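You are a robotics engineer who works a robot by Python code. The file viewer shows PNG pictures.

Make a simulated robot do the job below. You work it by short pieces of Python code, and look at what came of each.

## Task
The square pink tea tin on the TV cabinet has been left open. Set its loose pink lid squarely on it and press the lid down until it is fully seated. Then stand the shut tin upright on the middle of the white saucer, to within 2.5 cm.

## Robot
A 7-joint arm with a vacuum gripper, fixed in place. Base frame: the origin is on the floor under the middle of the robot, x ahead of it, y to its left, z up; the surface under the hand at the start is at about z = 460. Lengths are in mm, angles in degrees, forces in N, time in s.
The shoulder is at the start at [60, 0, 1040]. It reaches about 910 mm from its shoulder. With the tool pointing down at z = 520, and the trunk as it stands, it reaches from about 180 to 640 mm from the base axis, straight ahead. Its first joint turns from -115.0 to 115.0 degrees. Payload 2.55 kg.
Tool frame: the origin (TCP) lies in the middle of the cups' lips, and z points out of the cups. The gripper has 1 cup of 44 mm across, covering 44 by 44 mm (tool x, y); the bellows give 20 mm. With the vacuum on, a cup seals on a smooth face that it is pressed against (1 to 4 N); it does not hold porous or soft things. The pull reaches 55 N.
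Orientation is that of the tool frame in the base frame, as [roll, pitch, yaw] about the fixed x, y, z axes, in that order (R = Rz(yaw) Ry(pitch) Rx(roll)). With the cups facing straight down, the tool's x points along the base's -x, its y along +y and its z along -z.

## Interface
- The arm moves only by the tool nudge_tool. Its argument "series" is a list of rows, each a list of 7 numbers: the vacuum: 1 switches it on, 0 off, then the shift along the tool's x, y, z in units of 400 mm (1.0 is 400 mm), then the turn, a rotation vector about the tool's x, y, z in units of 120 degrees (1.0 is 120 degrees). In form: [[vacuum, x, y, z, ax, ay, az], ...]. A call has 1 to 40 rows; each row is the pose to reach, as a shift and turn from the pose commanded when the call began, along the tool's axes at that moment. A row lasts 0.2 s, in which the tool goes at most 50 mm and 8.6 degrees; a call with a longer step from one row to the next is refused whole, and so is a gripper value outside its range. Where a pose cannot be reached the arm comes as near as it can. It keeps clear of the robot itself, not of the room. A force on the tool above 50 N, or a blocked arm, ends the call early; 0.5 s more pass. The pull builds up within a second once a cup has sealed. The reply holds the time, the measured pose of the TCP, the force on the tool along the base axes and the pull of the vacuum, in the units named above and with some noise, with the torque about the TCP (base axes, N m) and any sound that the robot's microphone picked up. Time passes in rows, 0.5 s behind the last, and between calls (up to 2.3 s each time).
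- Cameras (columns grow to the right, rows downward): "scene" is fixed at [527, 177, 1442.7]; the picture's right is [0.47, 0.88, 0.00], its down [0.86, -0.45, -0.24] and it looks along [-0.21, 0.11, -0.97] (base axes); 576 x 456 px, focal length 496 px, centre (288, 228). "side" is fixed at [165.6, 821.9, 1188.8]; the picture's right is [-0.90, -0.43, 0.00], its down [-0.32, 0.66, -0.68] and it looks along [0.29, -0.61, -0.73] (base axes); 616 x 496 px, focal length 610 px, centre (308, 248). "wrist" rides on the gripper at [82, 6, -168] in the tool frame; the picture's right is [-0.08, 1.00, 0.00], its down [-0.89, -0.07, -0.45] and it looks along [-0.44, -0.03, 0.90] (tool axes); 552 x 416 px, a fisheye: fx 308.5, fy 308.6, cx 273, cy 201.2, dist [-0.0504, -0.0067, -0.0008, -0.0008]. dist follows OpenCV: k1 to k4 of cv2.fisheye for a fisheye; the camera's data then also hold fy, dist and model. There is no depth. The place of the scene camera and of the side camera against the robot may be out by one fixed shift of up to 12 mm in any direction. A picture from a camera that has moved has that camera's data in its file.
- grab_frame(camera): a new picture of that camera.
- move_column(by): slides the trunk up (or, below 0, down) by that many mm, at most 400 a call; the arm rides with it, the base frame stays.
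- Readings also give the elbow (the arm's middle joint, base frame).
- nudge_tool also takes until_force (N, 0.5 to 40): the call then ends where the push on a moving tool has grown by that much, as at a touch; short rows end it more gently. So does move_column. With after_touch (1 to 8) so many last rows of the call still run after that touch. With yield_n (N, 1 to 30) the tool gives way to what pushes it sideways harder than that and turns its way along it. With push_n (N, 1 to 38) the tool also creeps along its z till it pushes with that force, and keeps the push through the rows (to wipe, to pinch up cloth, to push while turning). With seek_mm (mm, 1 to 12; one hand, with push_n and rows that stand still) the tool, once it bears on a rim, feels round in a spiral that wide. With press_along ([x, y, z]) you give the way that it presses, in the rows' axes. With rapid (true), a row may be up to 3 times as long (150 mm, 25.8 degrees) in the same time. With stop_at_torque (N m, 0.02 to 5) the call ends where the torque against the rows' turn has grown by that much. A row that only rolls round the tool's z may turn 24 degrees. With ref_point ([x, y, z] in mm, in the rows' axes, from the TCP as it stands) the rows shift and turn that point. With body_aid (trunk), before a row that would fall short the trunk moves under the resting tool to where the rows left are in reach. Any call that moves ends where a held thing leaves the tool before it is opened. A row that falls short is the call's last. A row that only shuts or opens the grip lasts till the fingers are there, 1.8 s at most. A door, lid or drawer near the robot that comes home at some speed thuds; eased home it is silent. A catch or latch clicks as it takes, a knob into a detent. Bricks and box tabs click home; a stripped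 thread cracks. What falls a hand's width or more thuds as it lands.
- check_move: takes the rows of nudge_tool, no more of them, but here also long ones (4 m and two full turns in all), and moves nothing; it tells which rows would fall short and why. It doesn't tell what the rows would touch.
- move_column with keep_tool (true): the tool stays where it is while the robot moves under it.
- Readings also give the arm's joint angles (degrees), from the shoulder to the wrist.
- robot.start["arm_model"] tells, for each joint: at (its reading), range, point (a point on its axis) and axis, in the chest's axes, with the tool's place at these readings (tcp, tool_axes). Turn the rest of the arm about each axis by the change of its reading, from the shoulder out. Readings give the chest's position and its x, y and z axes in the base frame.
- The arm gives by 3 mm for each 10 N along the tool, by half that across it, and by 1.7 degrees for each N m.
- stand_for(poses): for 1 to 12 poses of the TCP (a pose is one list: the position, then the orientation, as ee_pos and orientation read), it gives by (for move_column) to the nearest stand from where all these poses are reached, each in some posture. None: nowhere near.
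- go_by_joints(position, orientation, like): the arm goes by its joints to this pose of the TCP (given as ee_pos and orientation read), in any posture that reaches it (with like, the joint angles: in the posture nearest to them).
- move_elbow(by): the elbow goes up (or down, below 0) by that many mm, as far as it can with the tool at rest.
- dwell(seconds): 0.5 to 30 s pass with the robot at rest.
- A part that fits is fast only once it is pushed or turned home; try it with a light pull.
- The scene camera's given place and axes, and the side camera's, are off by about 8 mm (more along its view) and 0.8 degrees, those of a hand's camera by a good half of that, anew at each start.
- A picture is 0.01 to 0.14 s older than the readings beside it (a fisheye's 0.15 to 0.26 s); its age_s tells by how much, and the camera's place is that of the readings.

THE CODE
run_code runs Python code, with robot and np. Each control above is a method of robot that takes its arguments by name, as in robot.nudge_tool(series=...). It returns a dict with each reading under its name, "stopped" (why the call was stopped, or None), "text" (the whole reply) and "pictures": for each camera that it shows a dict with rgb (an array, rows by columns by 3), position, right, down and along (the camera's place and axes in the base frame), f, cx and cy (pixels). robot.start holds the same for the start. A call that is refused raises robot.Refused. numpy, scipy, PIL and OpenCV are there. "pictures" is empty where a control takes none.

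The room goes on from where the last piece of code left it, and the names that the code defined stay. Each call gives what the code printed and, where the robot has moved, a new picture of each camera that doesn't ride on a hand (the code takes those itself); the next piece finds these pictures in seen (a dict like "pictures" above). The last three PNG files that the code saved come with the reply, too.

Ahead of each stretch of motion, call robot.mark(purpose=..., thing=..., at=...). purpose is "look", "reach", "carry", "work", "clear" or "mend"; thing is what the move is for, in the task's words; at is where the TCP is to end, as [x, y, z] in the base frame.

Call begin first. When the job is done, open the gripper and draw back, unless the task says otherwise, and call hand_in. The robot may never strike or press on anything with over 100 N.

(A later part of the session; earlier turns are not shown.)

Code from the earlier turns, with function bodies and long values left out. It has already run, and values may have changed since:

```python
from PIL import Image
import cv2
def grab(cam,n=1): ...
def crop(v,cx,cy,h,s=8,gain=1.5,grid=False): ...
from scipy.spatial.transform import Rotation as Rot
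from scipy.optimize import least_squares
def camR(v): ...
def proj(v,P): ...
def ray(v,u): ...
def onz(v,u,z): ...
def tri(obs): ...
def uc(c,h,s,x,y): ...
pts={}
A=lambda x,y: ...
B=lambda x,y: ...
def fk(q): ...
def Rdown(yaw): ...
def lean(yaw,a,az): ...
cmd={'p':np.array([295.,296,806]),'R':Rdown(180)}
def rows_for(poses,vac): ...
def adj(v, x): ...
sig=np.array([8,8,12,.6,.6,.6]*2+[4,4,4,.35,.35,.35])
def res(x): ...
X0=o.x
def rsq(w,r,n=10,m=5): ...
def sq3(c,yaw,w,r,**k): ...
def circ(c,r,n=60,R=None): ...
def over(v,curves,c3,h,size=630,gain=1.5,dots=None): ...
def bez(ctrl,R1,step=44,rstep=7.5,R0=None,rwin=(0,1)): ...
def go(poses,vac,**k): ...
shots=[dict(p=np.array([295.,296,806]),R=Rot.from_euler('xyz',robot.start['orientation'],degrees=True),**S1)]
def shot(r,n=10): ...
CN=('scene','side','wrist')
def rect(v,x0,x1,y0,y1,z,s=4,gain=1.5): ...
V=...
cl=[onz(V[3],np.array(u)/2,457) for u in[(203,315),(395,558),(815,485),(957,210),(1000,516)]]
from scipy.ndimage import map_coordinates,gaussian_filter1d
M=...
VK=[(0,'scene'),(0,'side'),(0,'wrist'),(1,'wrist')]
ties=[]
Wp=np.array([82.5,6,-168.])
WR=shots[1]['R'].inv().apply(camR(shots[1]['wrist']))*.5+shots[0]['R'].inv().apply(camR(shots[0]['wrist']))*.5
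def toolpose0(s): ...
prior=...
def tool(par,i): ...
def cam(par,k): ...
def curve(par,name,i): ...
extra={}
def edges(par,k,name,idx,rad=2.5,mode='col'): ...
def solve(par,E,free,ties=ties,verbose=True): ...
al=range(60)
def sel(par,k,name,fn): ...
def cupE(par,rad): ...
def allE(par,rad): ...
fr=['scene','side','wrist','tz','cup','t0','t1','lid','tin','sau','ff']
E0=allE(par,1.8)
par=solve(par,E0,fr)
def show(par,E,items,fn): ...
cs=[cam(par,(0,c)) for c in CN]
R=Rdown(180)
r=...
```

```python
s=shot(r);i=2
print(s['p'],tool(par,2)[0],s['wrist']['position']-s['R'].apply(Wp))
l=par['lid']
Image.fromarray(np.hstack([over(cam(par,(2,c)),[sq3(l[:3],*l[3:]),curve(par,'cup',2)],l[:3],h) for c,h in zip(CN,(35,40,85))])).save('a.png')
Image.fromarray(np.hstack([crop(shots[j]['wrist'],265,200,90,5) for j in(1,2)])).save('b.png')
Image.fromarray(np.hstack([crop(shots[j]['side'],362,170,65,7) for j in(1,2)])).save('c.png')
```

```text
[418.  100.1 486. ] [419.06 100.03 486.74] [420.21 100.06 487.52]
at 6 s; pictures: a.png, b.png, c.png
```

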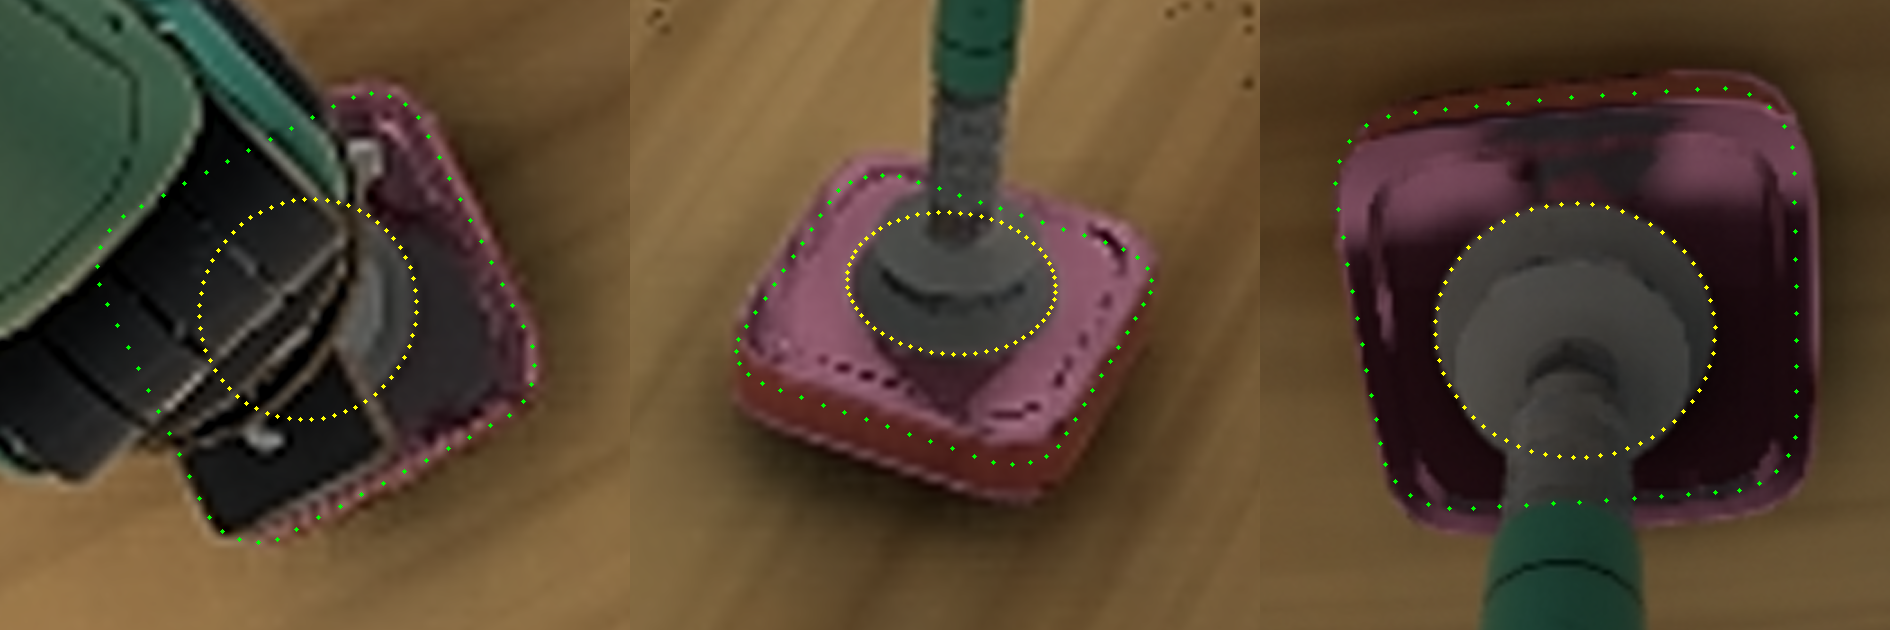

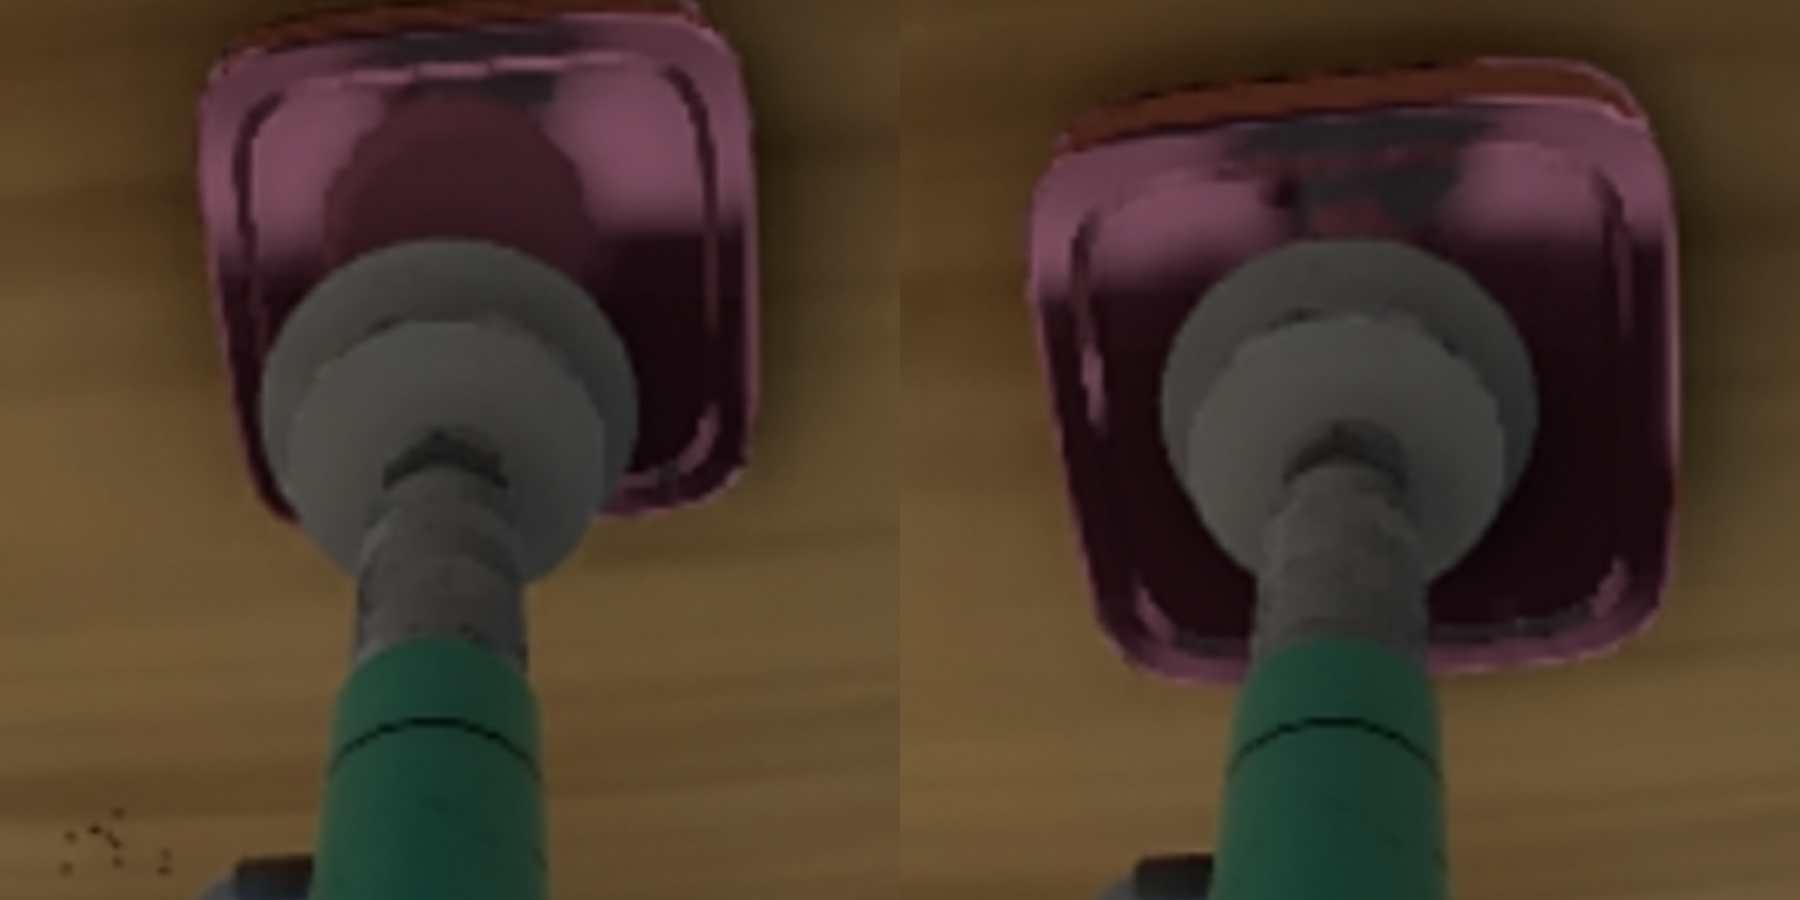

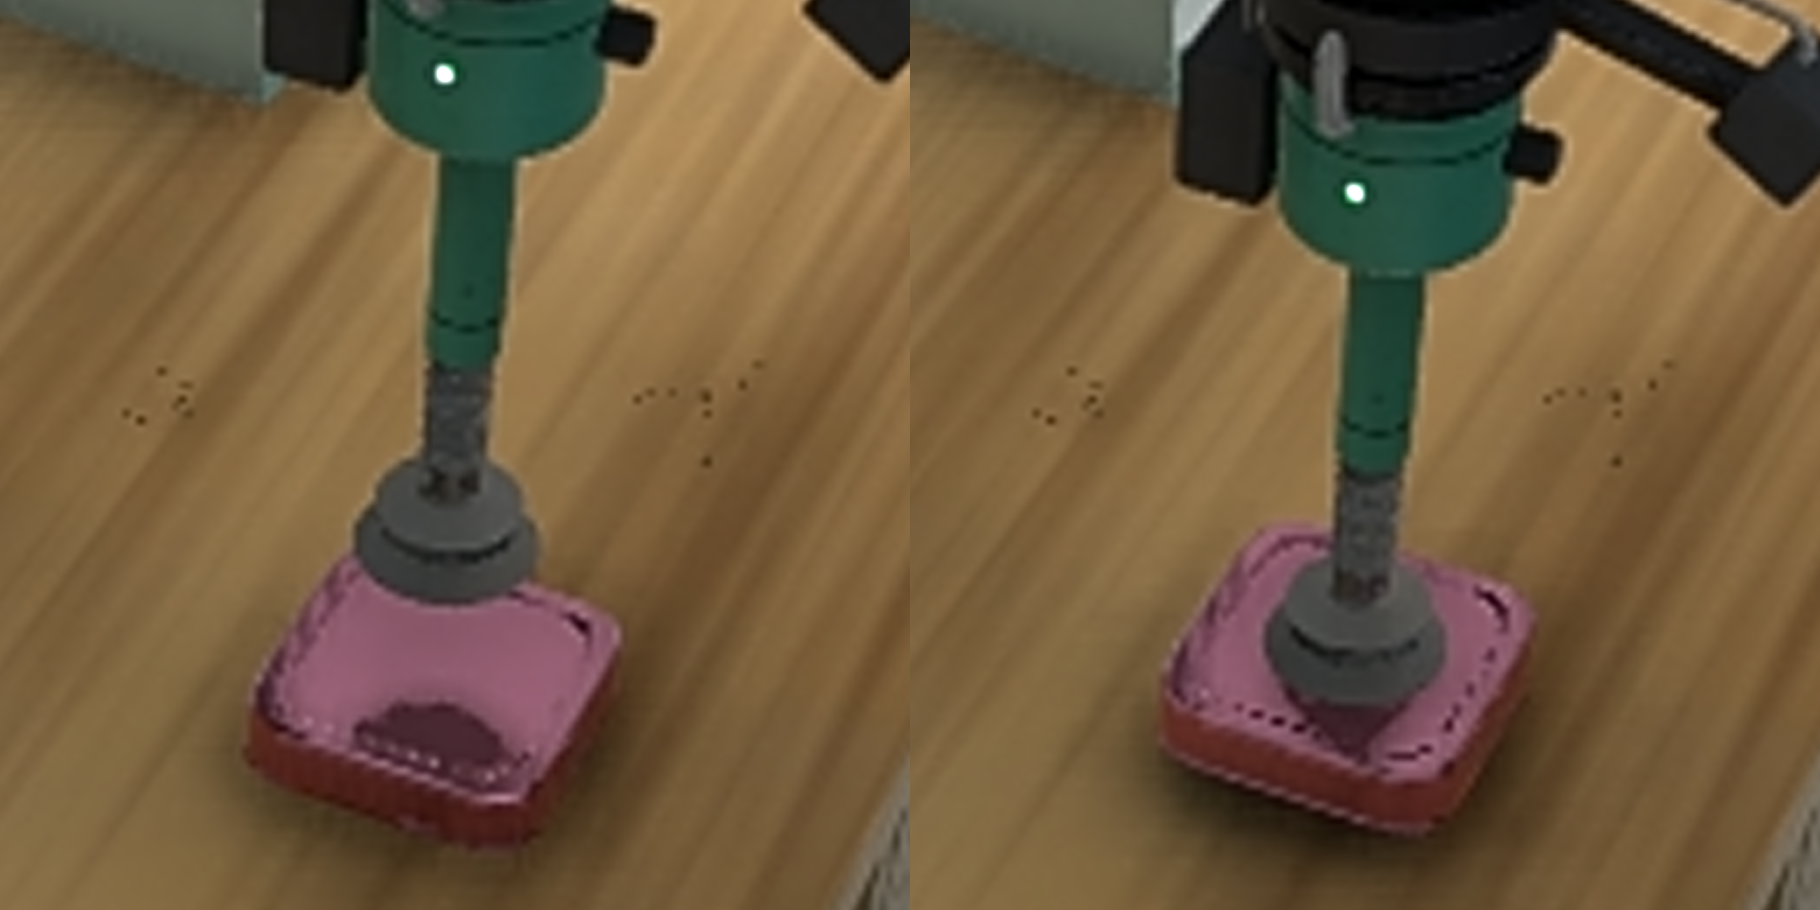

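```python
def held(par,i,dz=0,dw=0):
    p,R=tool(par,i);h=par['held'];P=sq3(np.zeros(3),h[3],h[4]+dw,h[5]+dw/2)+[h[0],h[1],h[2]+dz];return R.apply(P)+p
extra['held']=held
extra['heldb']=lambda par,i:held(par,i,*par['skirt'])
par['held']=np.array([0,0,0,0,75,14.]);par['skirt']=np.array([17.,1.5]);par['t2']=np.zeros(6);prior['t2']=prior['t1'];prior['skirt']=(np.array([17,1.5]),np.array([1,1]))
def heldE(par,i,rad):
    k=(i,'wrist');return [edges(par,k,'held',sel(par,k,'held',lambda u,d:not(d[1]>0 and abs(u[0]-264)<24)),rad*1.5,'wood'),
      edges(par,(i,'side'),'held',sel(par,(i,'side'),'held',lambda u,d:not(d[1]<0 and abs(d[0])<.6)),rad,'wood'),
      edges(par,k,'heldb',sel(par,k,'heldb',lambda u,d:d[1]<-.78),rad*1.5,'pink')]
Eh=heldE(par,2,3);par=solve(par,Eh,['held','t2','skirt'],ties=[],verbose=False)
Eh=heldE(par,2,1.8)+[edges(par,(2,'side'),'cup',sel(par,(2,'side'),'cup',lambda u,d:d[1]>-.2),2)];par=solve(par,Eh,['held','t2','skirt'],ties=[])
show(par,Eh,[((2,'wrist'),'held',75),((2,'wrist'),'heldb',75),((2,'side'),'held',32)],'a.png')
```

```text
(2, 'wrist') held 47 0.09 0.43
(2, 'side') held 50 -0.26 0.32
(2, 'wrist') heldb 12 -0.03 0.35
(2, 'side') cup 36 -0.16 0.39
held [-0.7   1.44  2.   -0.29 74.68 13.72] +- [0.22 0.11 0.45 0.25 0.24 0.5 ]
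t2 [-0.6   0.41 -0.32 -0.03 -0.01  0.01] +- [0.24 0.48 0.47 0.08 0.08 0.08]
skirt [17.19  2.08] +- [0.94 0.48]
at 6 s; pictures: a.png
```

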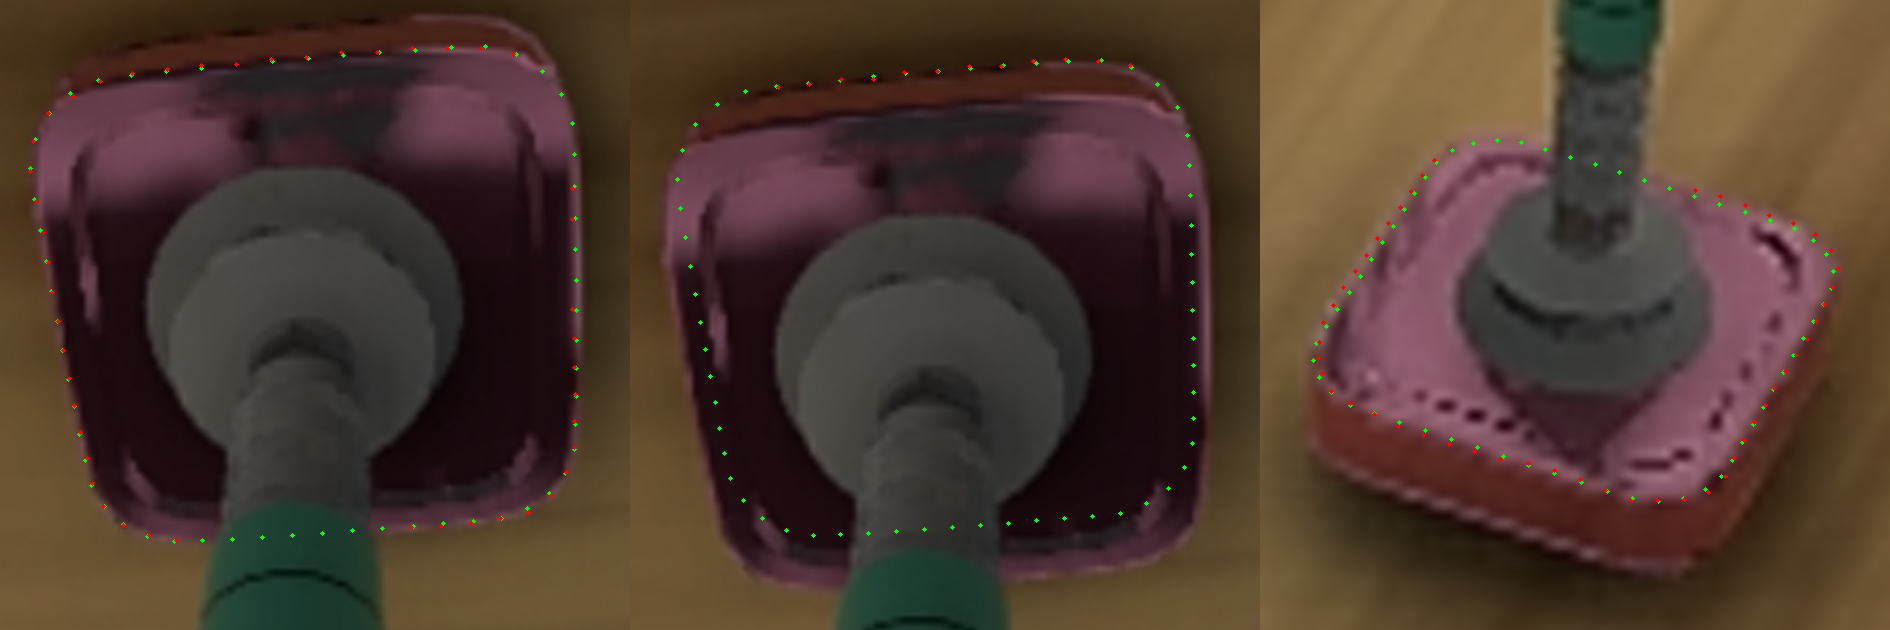

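```python
cmd['p']=np.array([419.8,100.1,486.]);cmd['R']=Rdown(180)
Rt=Rdown(165.4);off=Rt.apply([par['held'][0],par['held'][1],0])
tgt=np.r_[par['tin'][:2]-off[:2],606];print(tgt)
path=bez([cmd['p'],[420,100,640],[400,230,665],[tgt[0],tgt[1],670],tgt],Rt,rwin=(.1,.85))
print(np.array([p for p,_ in path]).round(0))
robot.mark(purpose='carry',thing='pink lid',at=[float(tgt[0]),float(tgt[1]),590])
r=go(path,1);s=shot(r);par['t3']=np.zeros(6);prior['t3']=prior['t1']
print(tool(par,3)[0])
Image.fromarray(np.hstack([over(cam(par,(3,c)),[curve(par,'tin',3),curve(par,'held',3),curve(par,'heldb',3)],par['tin'][:3],h,size=900) for c,h in zip(CN[1:],(60,100))])).save('a.png')
Image.fromarray(crop(s['wrist'],276,276,276,2,1.5)[:832]).save('b.png')
```

```text
[387.27 377.53 606.  ]
[[420. 100. 494.]
 [419. 103. 519.]
 [418. 114. 558.]
 [415. 136. 592.]
 [411. 167. 618.]
 [406. 204. 636.]
 [401. 243. 647.]
 [397. 284. 651.]
 [392. 325. 648.]
 [389. 363. 634.]
 [387. 377. 614.]
 [387. 378. 606.]]
time_s: 9.0
ee_pos: [387.1, 377.1, 603.6]
orientation: [179.9, 0.0, 165.6]
contact_force: [0.8, 0.2, -1.1]
moment: [0.02, 0.0, 0.0]
pull: 55.1
joint angles: [-48.9, 53.3, 31.9, 58.8, 0.2, 36.0, 63.2]
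elbow: [247.9, 215.9, 1111.1]
joints allow a turn about the tool's z of: [100.0, -230.0]
trunk travel left (down, up): [-592.0, 398.0]
chest position: [-1.4, -0.0, 1039.8]
chest axes: [[1.0, 0.0, 0.002], [0.0, 1.0, -0.0001], [-0.002, 0.0001, 1.0]]
[387.27 377.18 604.47]
at 9 s; pictures: scene, side, a.png, b.png
```

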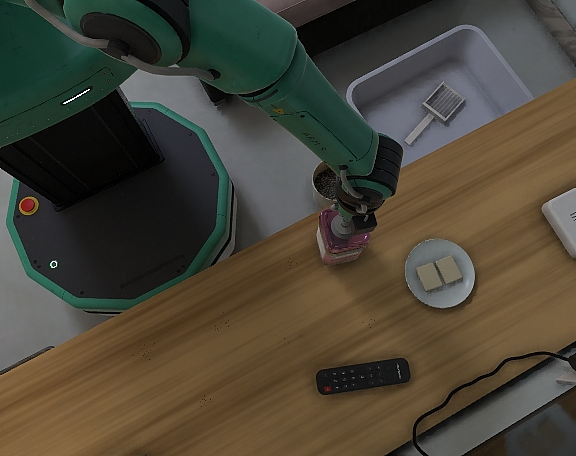

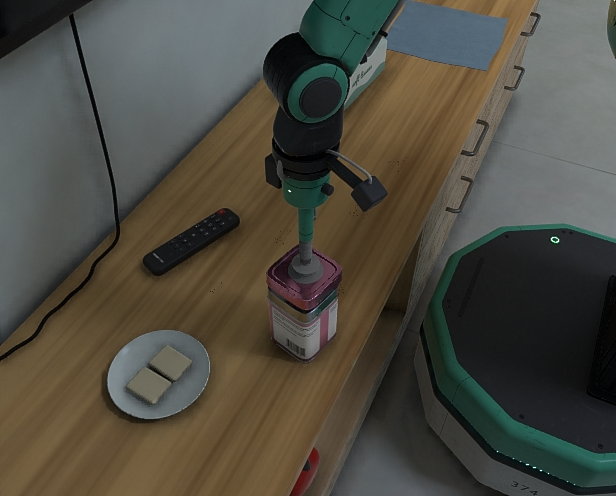

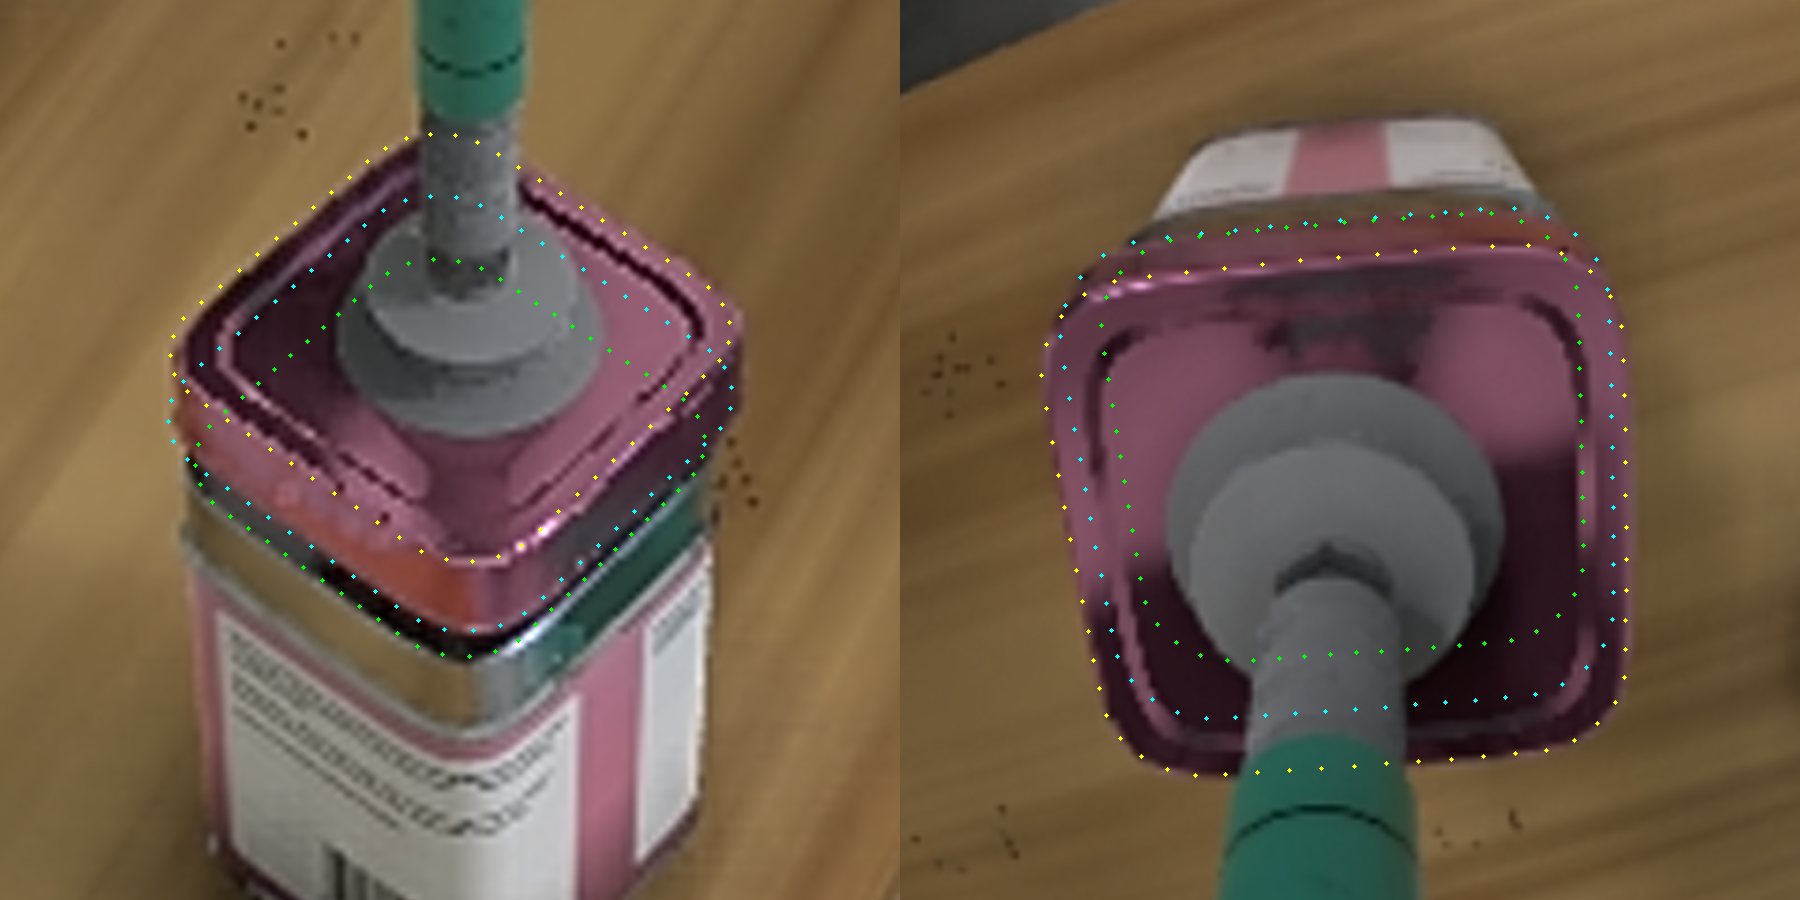

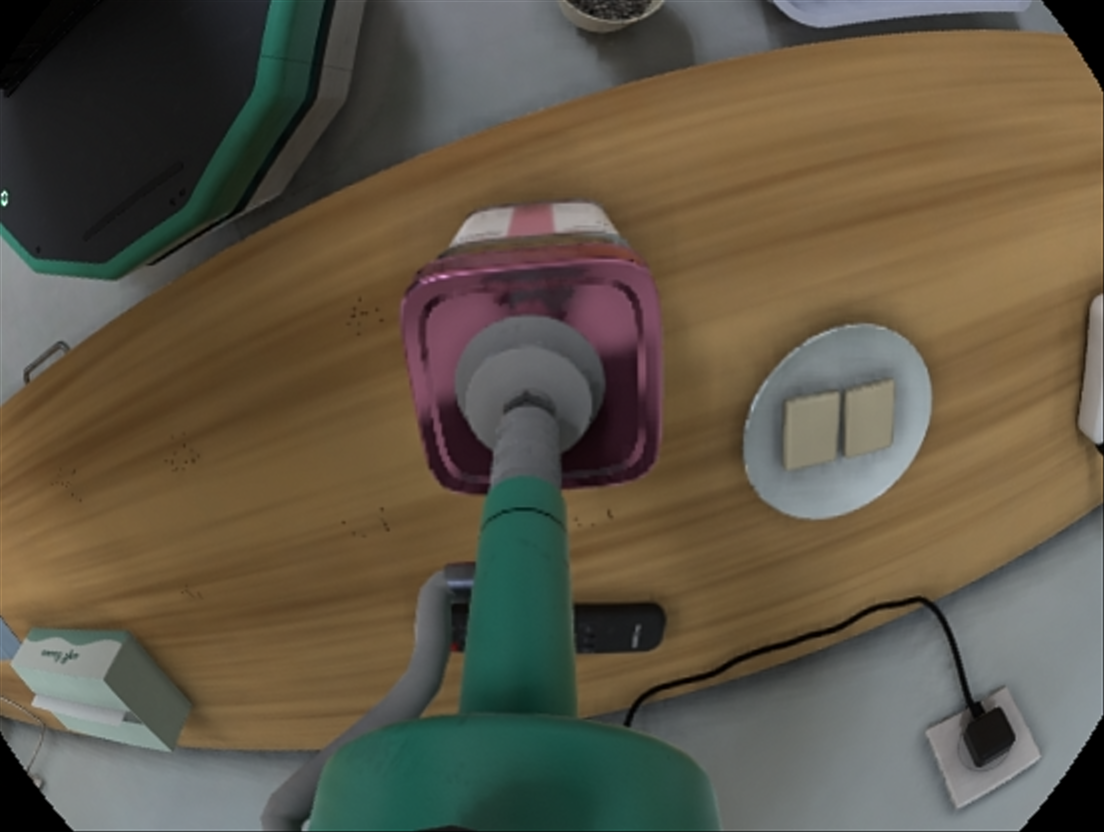

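```python
def E3(par,rad):
    return [edges(par,(3,'wrist'),'sau',al,rad*1.3),
      edges(par,(3,'side'),'cup',sel(par,(3,'side'),'cup',lambda u,d:d[1]>-.2),rad,'wood'),
      edges(par,(3,'scene'),'cup',sel(par,(3,'scene'),'cup',lambda u,d:d[1]-d[0]*.6>-.1),rad,'wood'),
      edges(par,(3,'side'),'held',sel(par,(3,'side'),'held',lambda u,d:d[1]<0 and abs(d[0])>.45),rad,'wood'),
      edges(par,(3,'wrist'),'held',sel(par,(3,'wrist'),'held',lambda u,d:d[1]>-.6 and not(d[1]>0 and abs(u[0]-264)<24)),rad,'wood')]
e3=E3(par,2.5);par=solve(par,e3,['t3'],ties=[],verbose=False);e3=E3(par,1.8)
v3=cam(par,(3,'wrist'));v1=cam(par,(1,'wrist'))
Image.fromarray(np.vstack([np.hstack([rect(v,int(c[0])-45,int(c[0])+45,int(c[1])-45,int(c[1])+45,460.8) for c in cl]) for v in (v1,v3)])).save('b.png')
show(par,e3,[((3,'scene'),'cup',32),((3,'side'),'cup',32),((3,'wrist'),'sau',60)],'a.png')
print(par['t3'],curve(par,'heldb',3).mean(0),par['tin'])
Image.fromarray(np.hstack([over(cam(par,(3,'scene')),[curve(par,'tin',3),curve(par,'held',3)],par['tin'][:3],38,size=900),crop(s['wrist'],419,211,50,9,1.5)])).save('c.png')
```

```text
[-1.67 -0.24  0.   -0.02 -0.04 -0.03] [386.67 378.18 585.27] [388.31 378.74 573.19 -14.43  70.61  14.26]
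at 9 s; pictures: b.png, a.png, c.png
```

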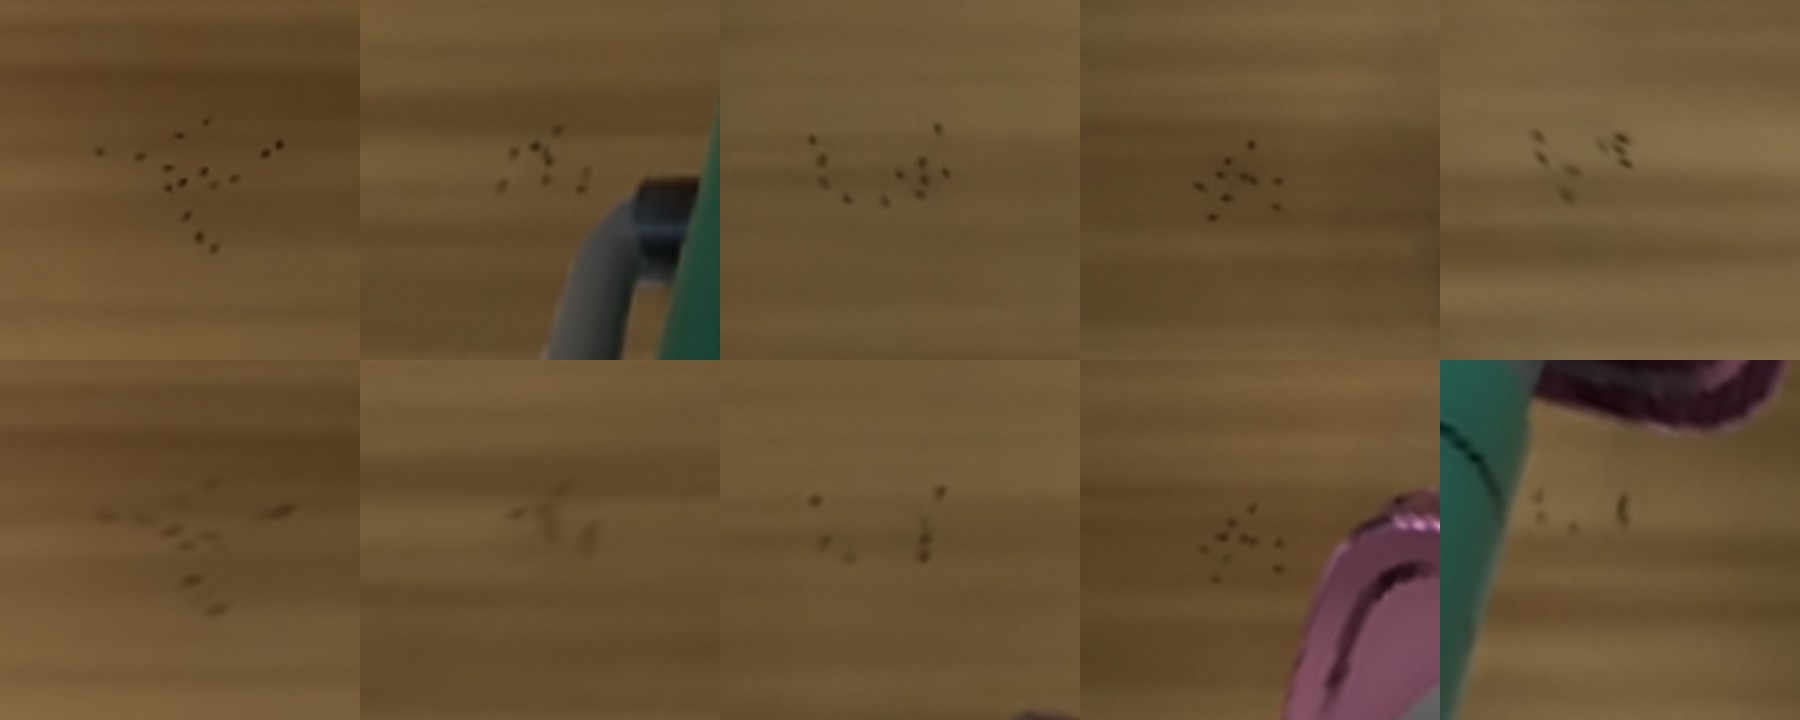

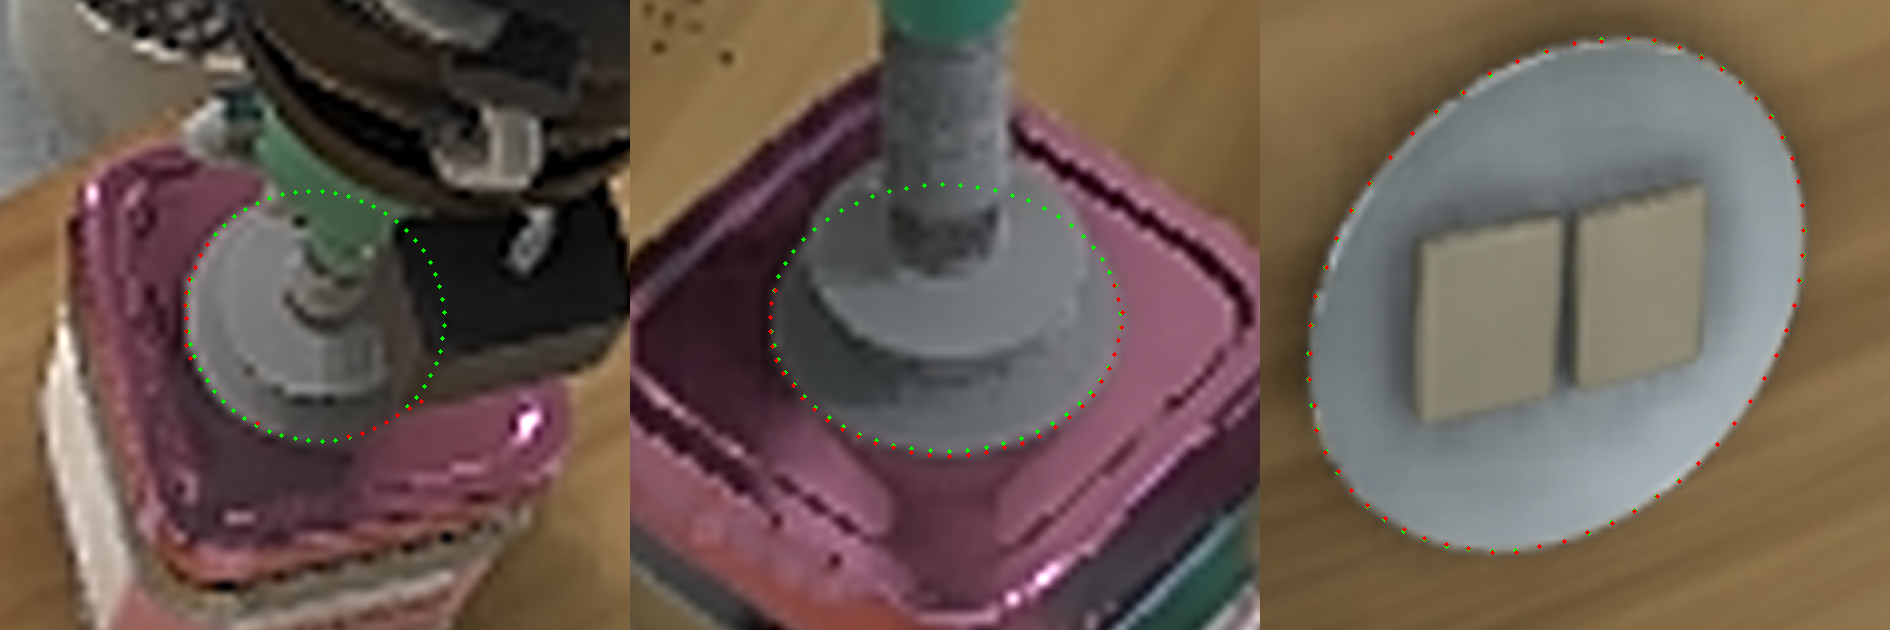

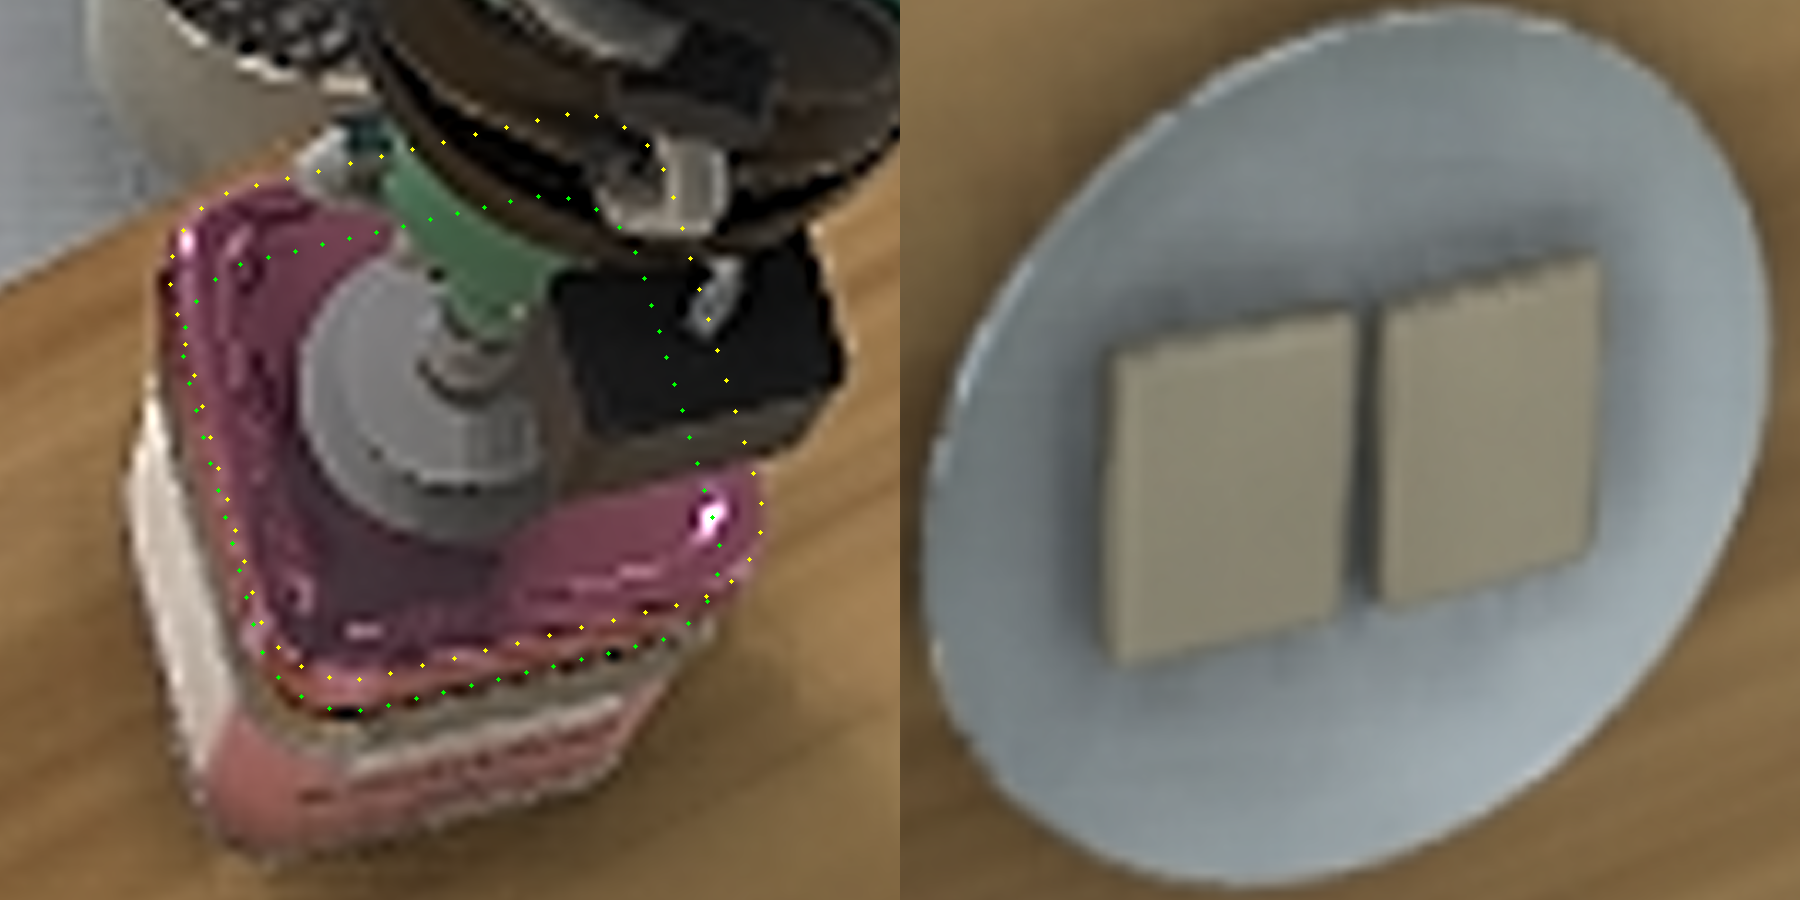

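```python
for ti,(x,y) in {0:(104,516),1:(143,519),8:(517,513),9:(815,501),10:(825,542),11:(849,558),12:(940,492),16:(1252,508),17:(1231,523),18:(1227,559),19:(1215,579),20:(1279,569),21:(1203,549),22:(1538,497)}.items():
    c=cl[x//360];ties[ti].append(((3,'wrist'),proj(v3,[int(c[0])-45+(y%360)/4,int(c[1])-45+(x%360)/4,460.8])[0]))
EA=E0+Eh+e3
par=solve(par,EA,fr+['t2','t3','held','skirt'],ties=ties)
Hb=curve(par,'heldb',3);d=Hb[9]-Hb[0]
print(Hb.mean(0),np.degrees(np.arctan2(d[1],d[0]))-90,par['tin'],tool(par,3)[1].as_euler('xyz',degrees=True))
```

```text
ties 0.132922139490356
(0, 'scene') cup 34 0.02 0.12
(0, 'side') cup 33 0.14 0.19
(1, 'side') cup 30 0.04 0.4
(0, 'wrist') cup 34 -0.08 0.54
(0, 'scene') lid 49 -0.02 0.66
(0, 'side') lid 60 0.2 0.6
(1, 'wrist') lid 35 -0.11 0.46
(0, 'scene') tin 60 -0.03 0.18
(0, 'side') tin 60 0.05 0.22
(0, 'wrist') tin 59 -0.02 0.25
(0, 'scene') sau 60 0.02 0.16
(0, 'side') sau 60 -0.02 0.13
(0, 'wrist') sau 60 -0.0 0.26
(2, 'wrist') held 47 0.26 0.48
(2, 'side') held 50 -0.18 0.29
(2, 'wrist') heldb 12 -0.02 0.35
(2, 'side') cup 36 -0.06 0.38
(3, 'wrist') sau 60 0.0 0.2
(3, 'side') cup 35 -0.11 0.14
(3, 'scene') cup 18 -0.1 0.22
(3, 'side') held 23 -0.07 0.21
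(3, 'wrist') held 37 -0.19 0.34
scene [ 9.93 -0.07 18.75 -0.4  -0.39 -0.02] +- [1.81 2.   3.4  0.14 0.13 0.14]
side [-1.4   1.78  0.2   0.41  0.13  0.42] +- [1.7  1.14 2.85 0.07 0.1  0.13]
wrist [ 4.63  3.35  4.15  0.18 -0.19 -0.25] +- [0.29 0.3  0.64 0.08 0.09 0.14]
tz [460.82] +- [0.64]
cup [22.42] +- [0.1]
t0 [0.89 0.34 0.27 0.03 0.   0.04] +- [0.55 0.49 0.51 0.06 0.06 0.06]
t1 [ 0.23 -0.34 -0.23  0.03  0.02  0.01] +- [0.44 0.51 0.46 0.07 0.07 0.06]
lid [420.05  99.58 477.    -0.19  74.54  12.51] +- [0.48 0.54 0.66 0.35 0.28 0.65]
tin [389.26 378.67 573.63 -14.59  70.61  14.26] +- [0.63 0.49 0.53 0.43 0.26 0.63]
sau [532.11 524.22 474.25  67.75] +- [1.09 0.84 0.76 0.18]
ff [ 0.06 -0.05  0.16] +- [0.29 0.26 0.14]
t2 [-0.29  0.23 -0.17 -0.02 -0.01  0.  ] +- [0.45 0.52 0.5  0.08 0.08 0.08]
t3 [-0.82 -0.29  0.17 -0.05 -0.02 -0.06] +- [0.59 0.46 0.41 0.06 0.06 0.06]
held [-0.54  1.61  1.22 -0.07 75.07 13.94] +- [0.22 0.13 0.44 0.25 0.28 0.38]
skirt [17.16  1.94] +- [0.93 0.47]
[387.4  378.32 586.26] -14.446265441871816 [389.26 378.67 573.63 -14.59  70.61  14.26] [179.94   0.06 165.49]
at 9 s; pictures: none, as the robot has not moved
```

```python
cmd['p'][2]=604.5
xy=cmd['p'][:2]+[1.8,.4];Rt=Rdown(165.3)
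robot.mark(purpose='carry',thing='pink lid',at=[float(xy[0]),float(xy[1]),586])
r=go([(np.r_[xy,z],Rt) for z in [599,596]+list(np.arange(594,572,-2.))],1,until_force=5)
cmd['p'][:2]=xy
s=shot(r);i=len(shots)-1;print(tool(par,i)[0])
def look3(i,fn='a.png',c3=None,hs=(38,62,100)):
    c3=par['tin'][:3]-[0,0,20] if c3 is None else c3
    Image.fromarray(np.hstack([over(cam(par,(i,c)),[],c3,h) for c,h in zip(CN,hs)])).save(fn)
look3(i)
```

```text
time_s: 11.0
ee_pos: [389.3, 375.7, 590.4]
orientation: [179.9, -0.2, 165.6]
contact_force: [-0.2, -0.2, -0.5]
moment: [-0.01, 0.03, -0.01]
pull: 55.1
joint angles: [-48.5, 55.9, 31.4, 57.0, 0.5, 35.7, 62.5]
elbow: [251.9, 218.8, 1099.4]
joints allow a turn about the tool's z of: [100.0, -230.0]
trunk travel left (down, up): [-592.0, 398.0]
chest position: [-1.4, -0.1, 1039.7]
chest axes: [[1.0, 0.0, 0.002], [0.0, 1.0, 0.0], [-0.002, 0.0, 1.0]]
stopped in row 7: the force on the tool changed by as much as was asked; the commanded pose now lies on the row's line, as far along as the tool got
[389.37 376.08 591.18]
at 11 s; pictures: scene, side, a.png
```

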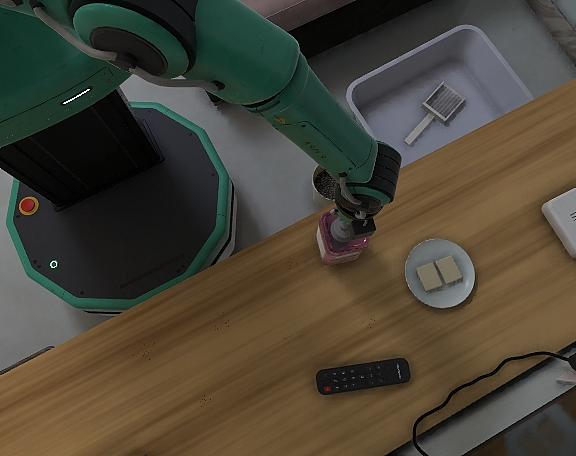

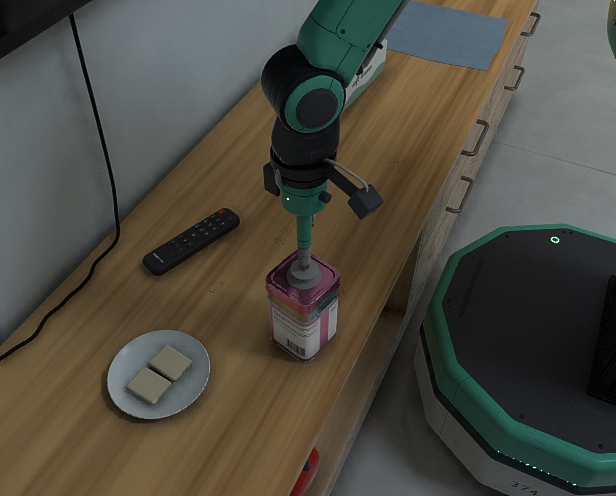

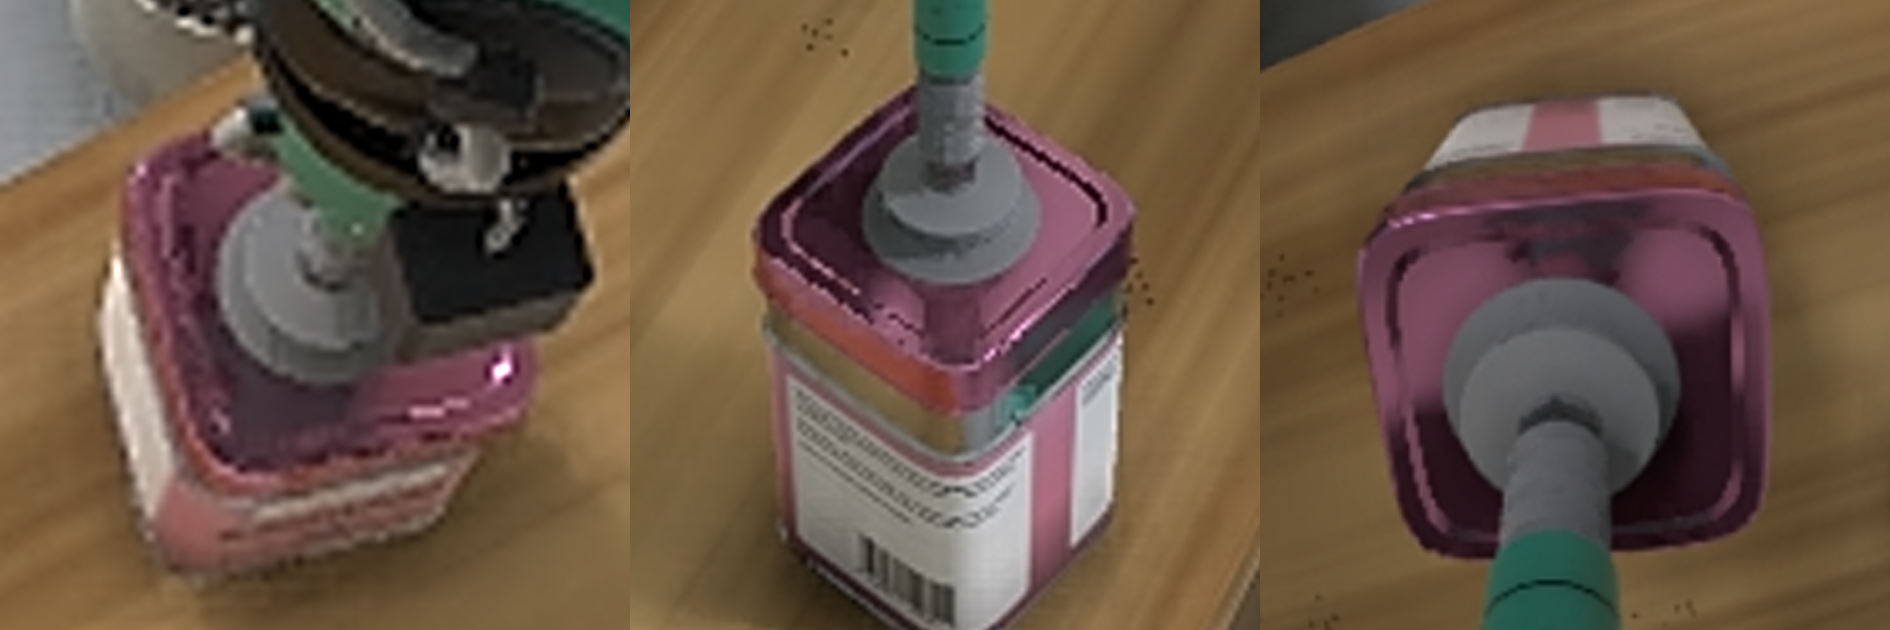

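```python
def Ei(par,i,rad):
    return [edges(par,(i,'wrist'),'sau',al,rad*1.3),
      edges(par,(i,'side'),'cup',sel(par,(i,'side'),'cup',lambda u,d:d[1]>-.2),rad,'wood'),
      edges(par,(i,'scene'),'cup',sel(par,(i,'scene'),'cup',lambda u,d:d[1]-d[0]*.6>-.1),rad,'wood'),
      edges(par,(i,'side'),'held',sel(par,(i,'side'),'held',lambda u,d:d[1]<0 and abs(d[0])>.45),rad,'wood'),
      edges(par,(i,'wrist'),'held',sel(par,(i,'wrist'),'held',lambda u,d:d[1]>-.6 and not(d[1]>0 and abs(u[0]-264)<24)),rad,'wood')]
def locate(i):
    global par
    k='t%d'%i;par[k]=np.zeros(6);prior[k]=(0,np.array([2,2,2,.1,.1,.1]))
    par=solve(par,Ei(par,i,2.5),[k],ties=[],verbose=False);par=solve(par,Ei(par,i,1.8),[k],ties=[])
    Hb=curve(par,'heldb',i);d=Hb[9]-Hb[0]
    print('tcp',tool(par,i)[0],'lid bottom',Hb.mean(0),np.degrees(np.arctan2(d[1],d[0]))-90,'tin',par['tin'][:4])
locate(3);locate(4)
Image.fromarray(np.hstack([crop(shots[j]['wrist'],266,150,75,6) for j in(3,4)])).save('b.png')
Image.fromarray(np.hstack([crop(shots[j]['side'],304,300,45,7) for j in(0,3,4)])).save('c.png')
```

```text
(3, 'wrist') sau 60 -0.0 0.2
(3, 'side') cup 35 -0.09 0.12
(3, 'scene') cup 18 -0.07 0.22
(3, 'side') held 22 -0.11 0.21
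(3, 'wrist') held 37 -0.28 0.44
t3 [-0.77 -0.35 -0.04 -0.01 -0.04 -0.05] +- [0.19 0.25 0.35 0.08 0.07 0.08]
tcp [386.5  376.83 604.43] lid bottom [387.46 378.28 586.05] -14.431956375525985 tin [389.26 378.67 573.63 -14.59]
(4, 'wrist') sau 60 -0.12 0.15
(4, 'side') cup 35 -0.06 0.13
(4, 'scene') cup 15 -0.04 0.24
(4, 'side') held 23 -0.2 0.21
(4, 'wrist') held 37 -0.49 0.41
t4 [-0.22 -0.38  0.09 -0.04  0.03 -0.01] +- [0.2  0.25 0.36 0.09 0.07 0.08]
tcp [389.15 375.7  591.27] lid bottom [390.03 377.17 572.89] -14.364837283547828 tin [389.26 378.67 573.63 -14.59]
at 11 s; pictures: b.png, c.png
```

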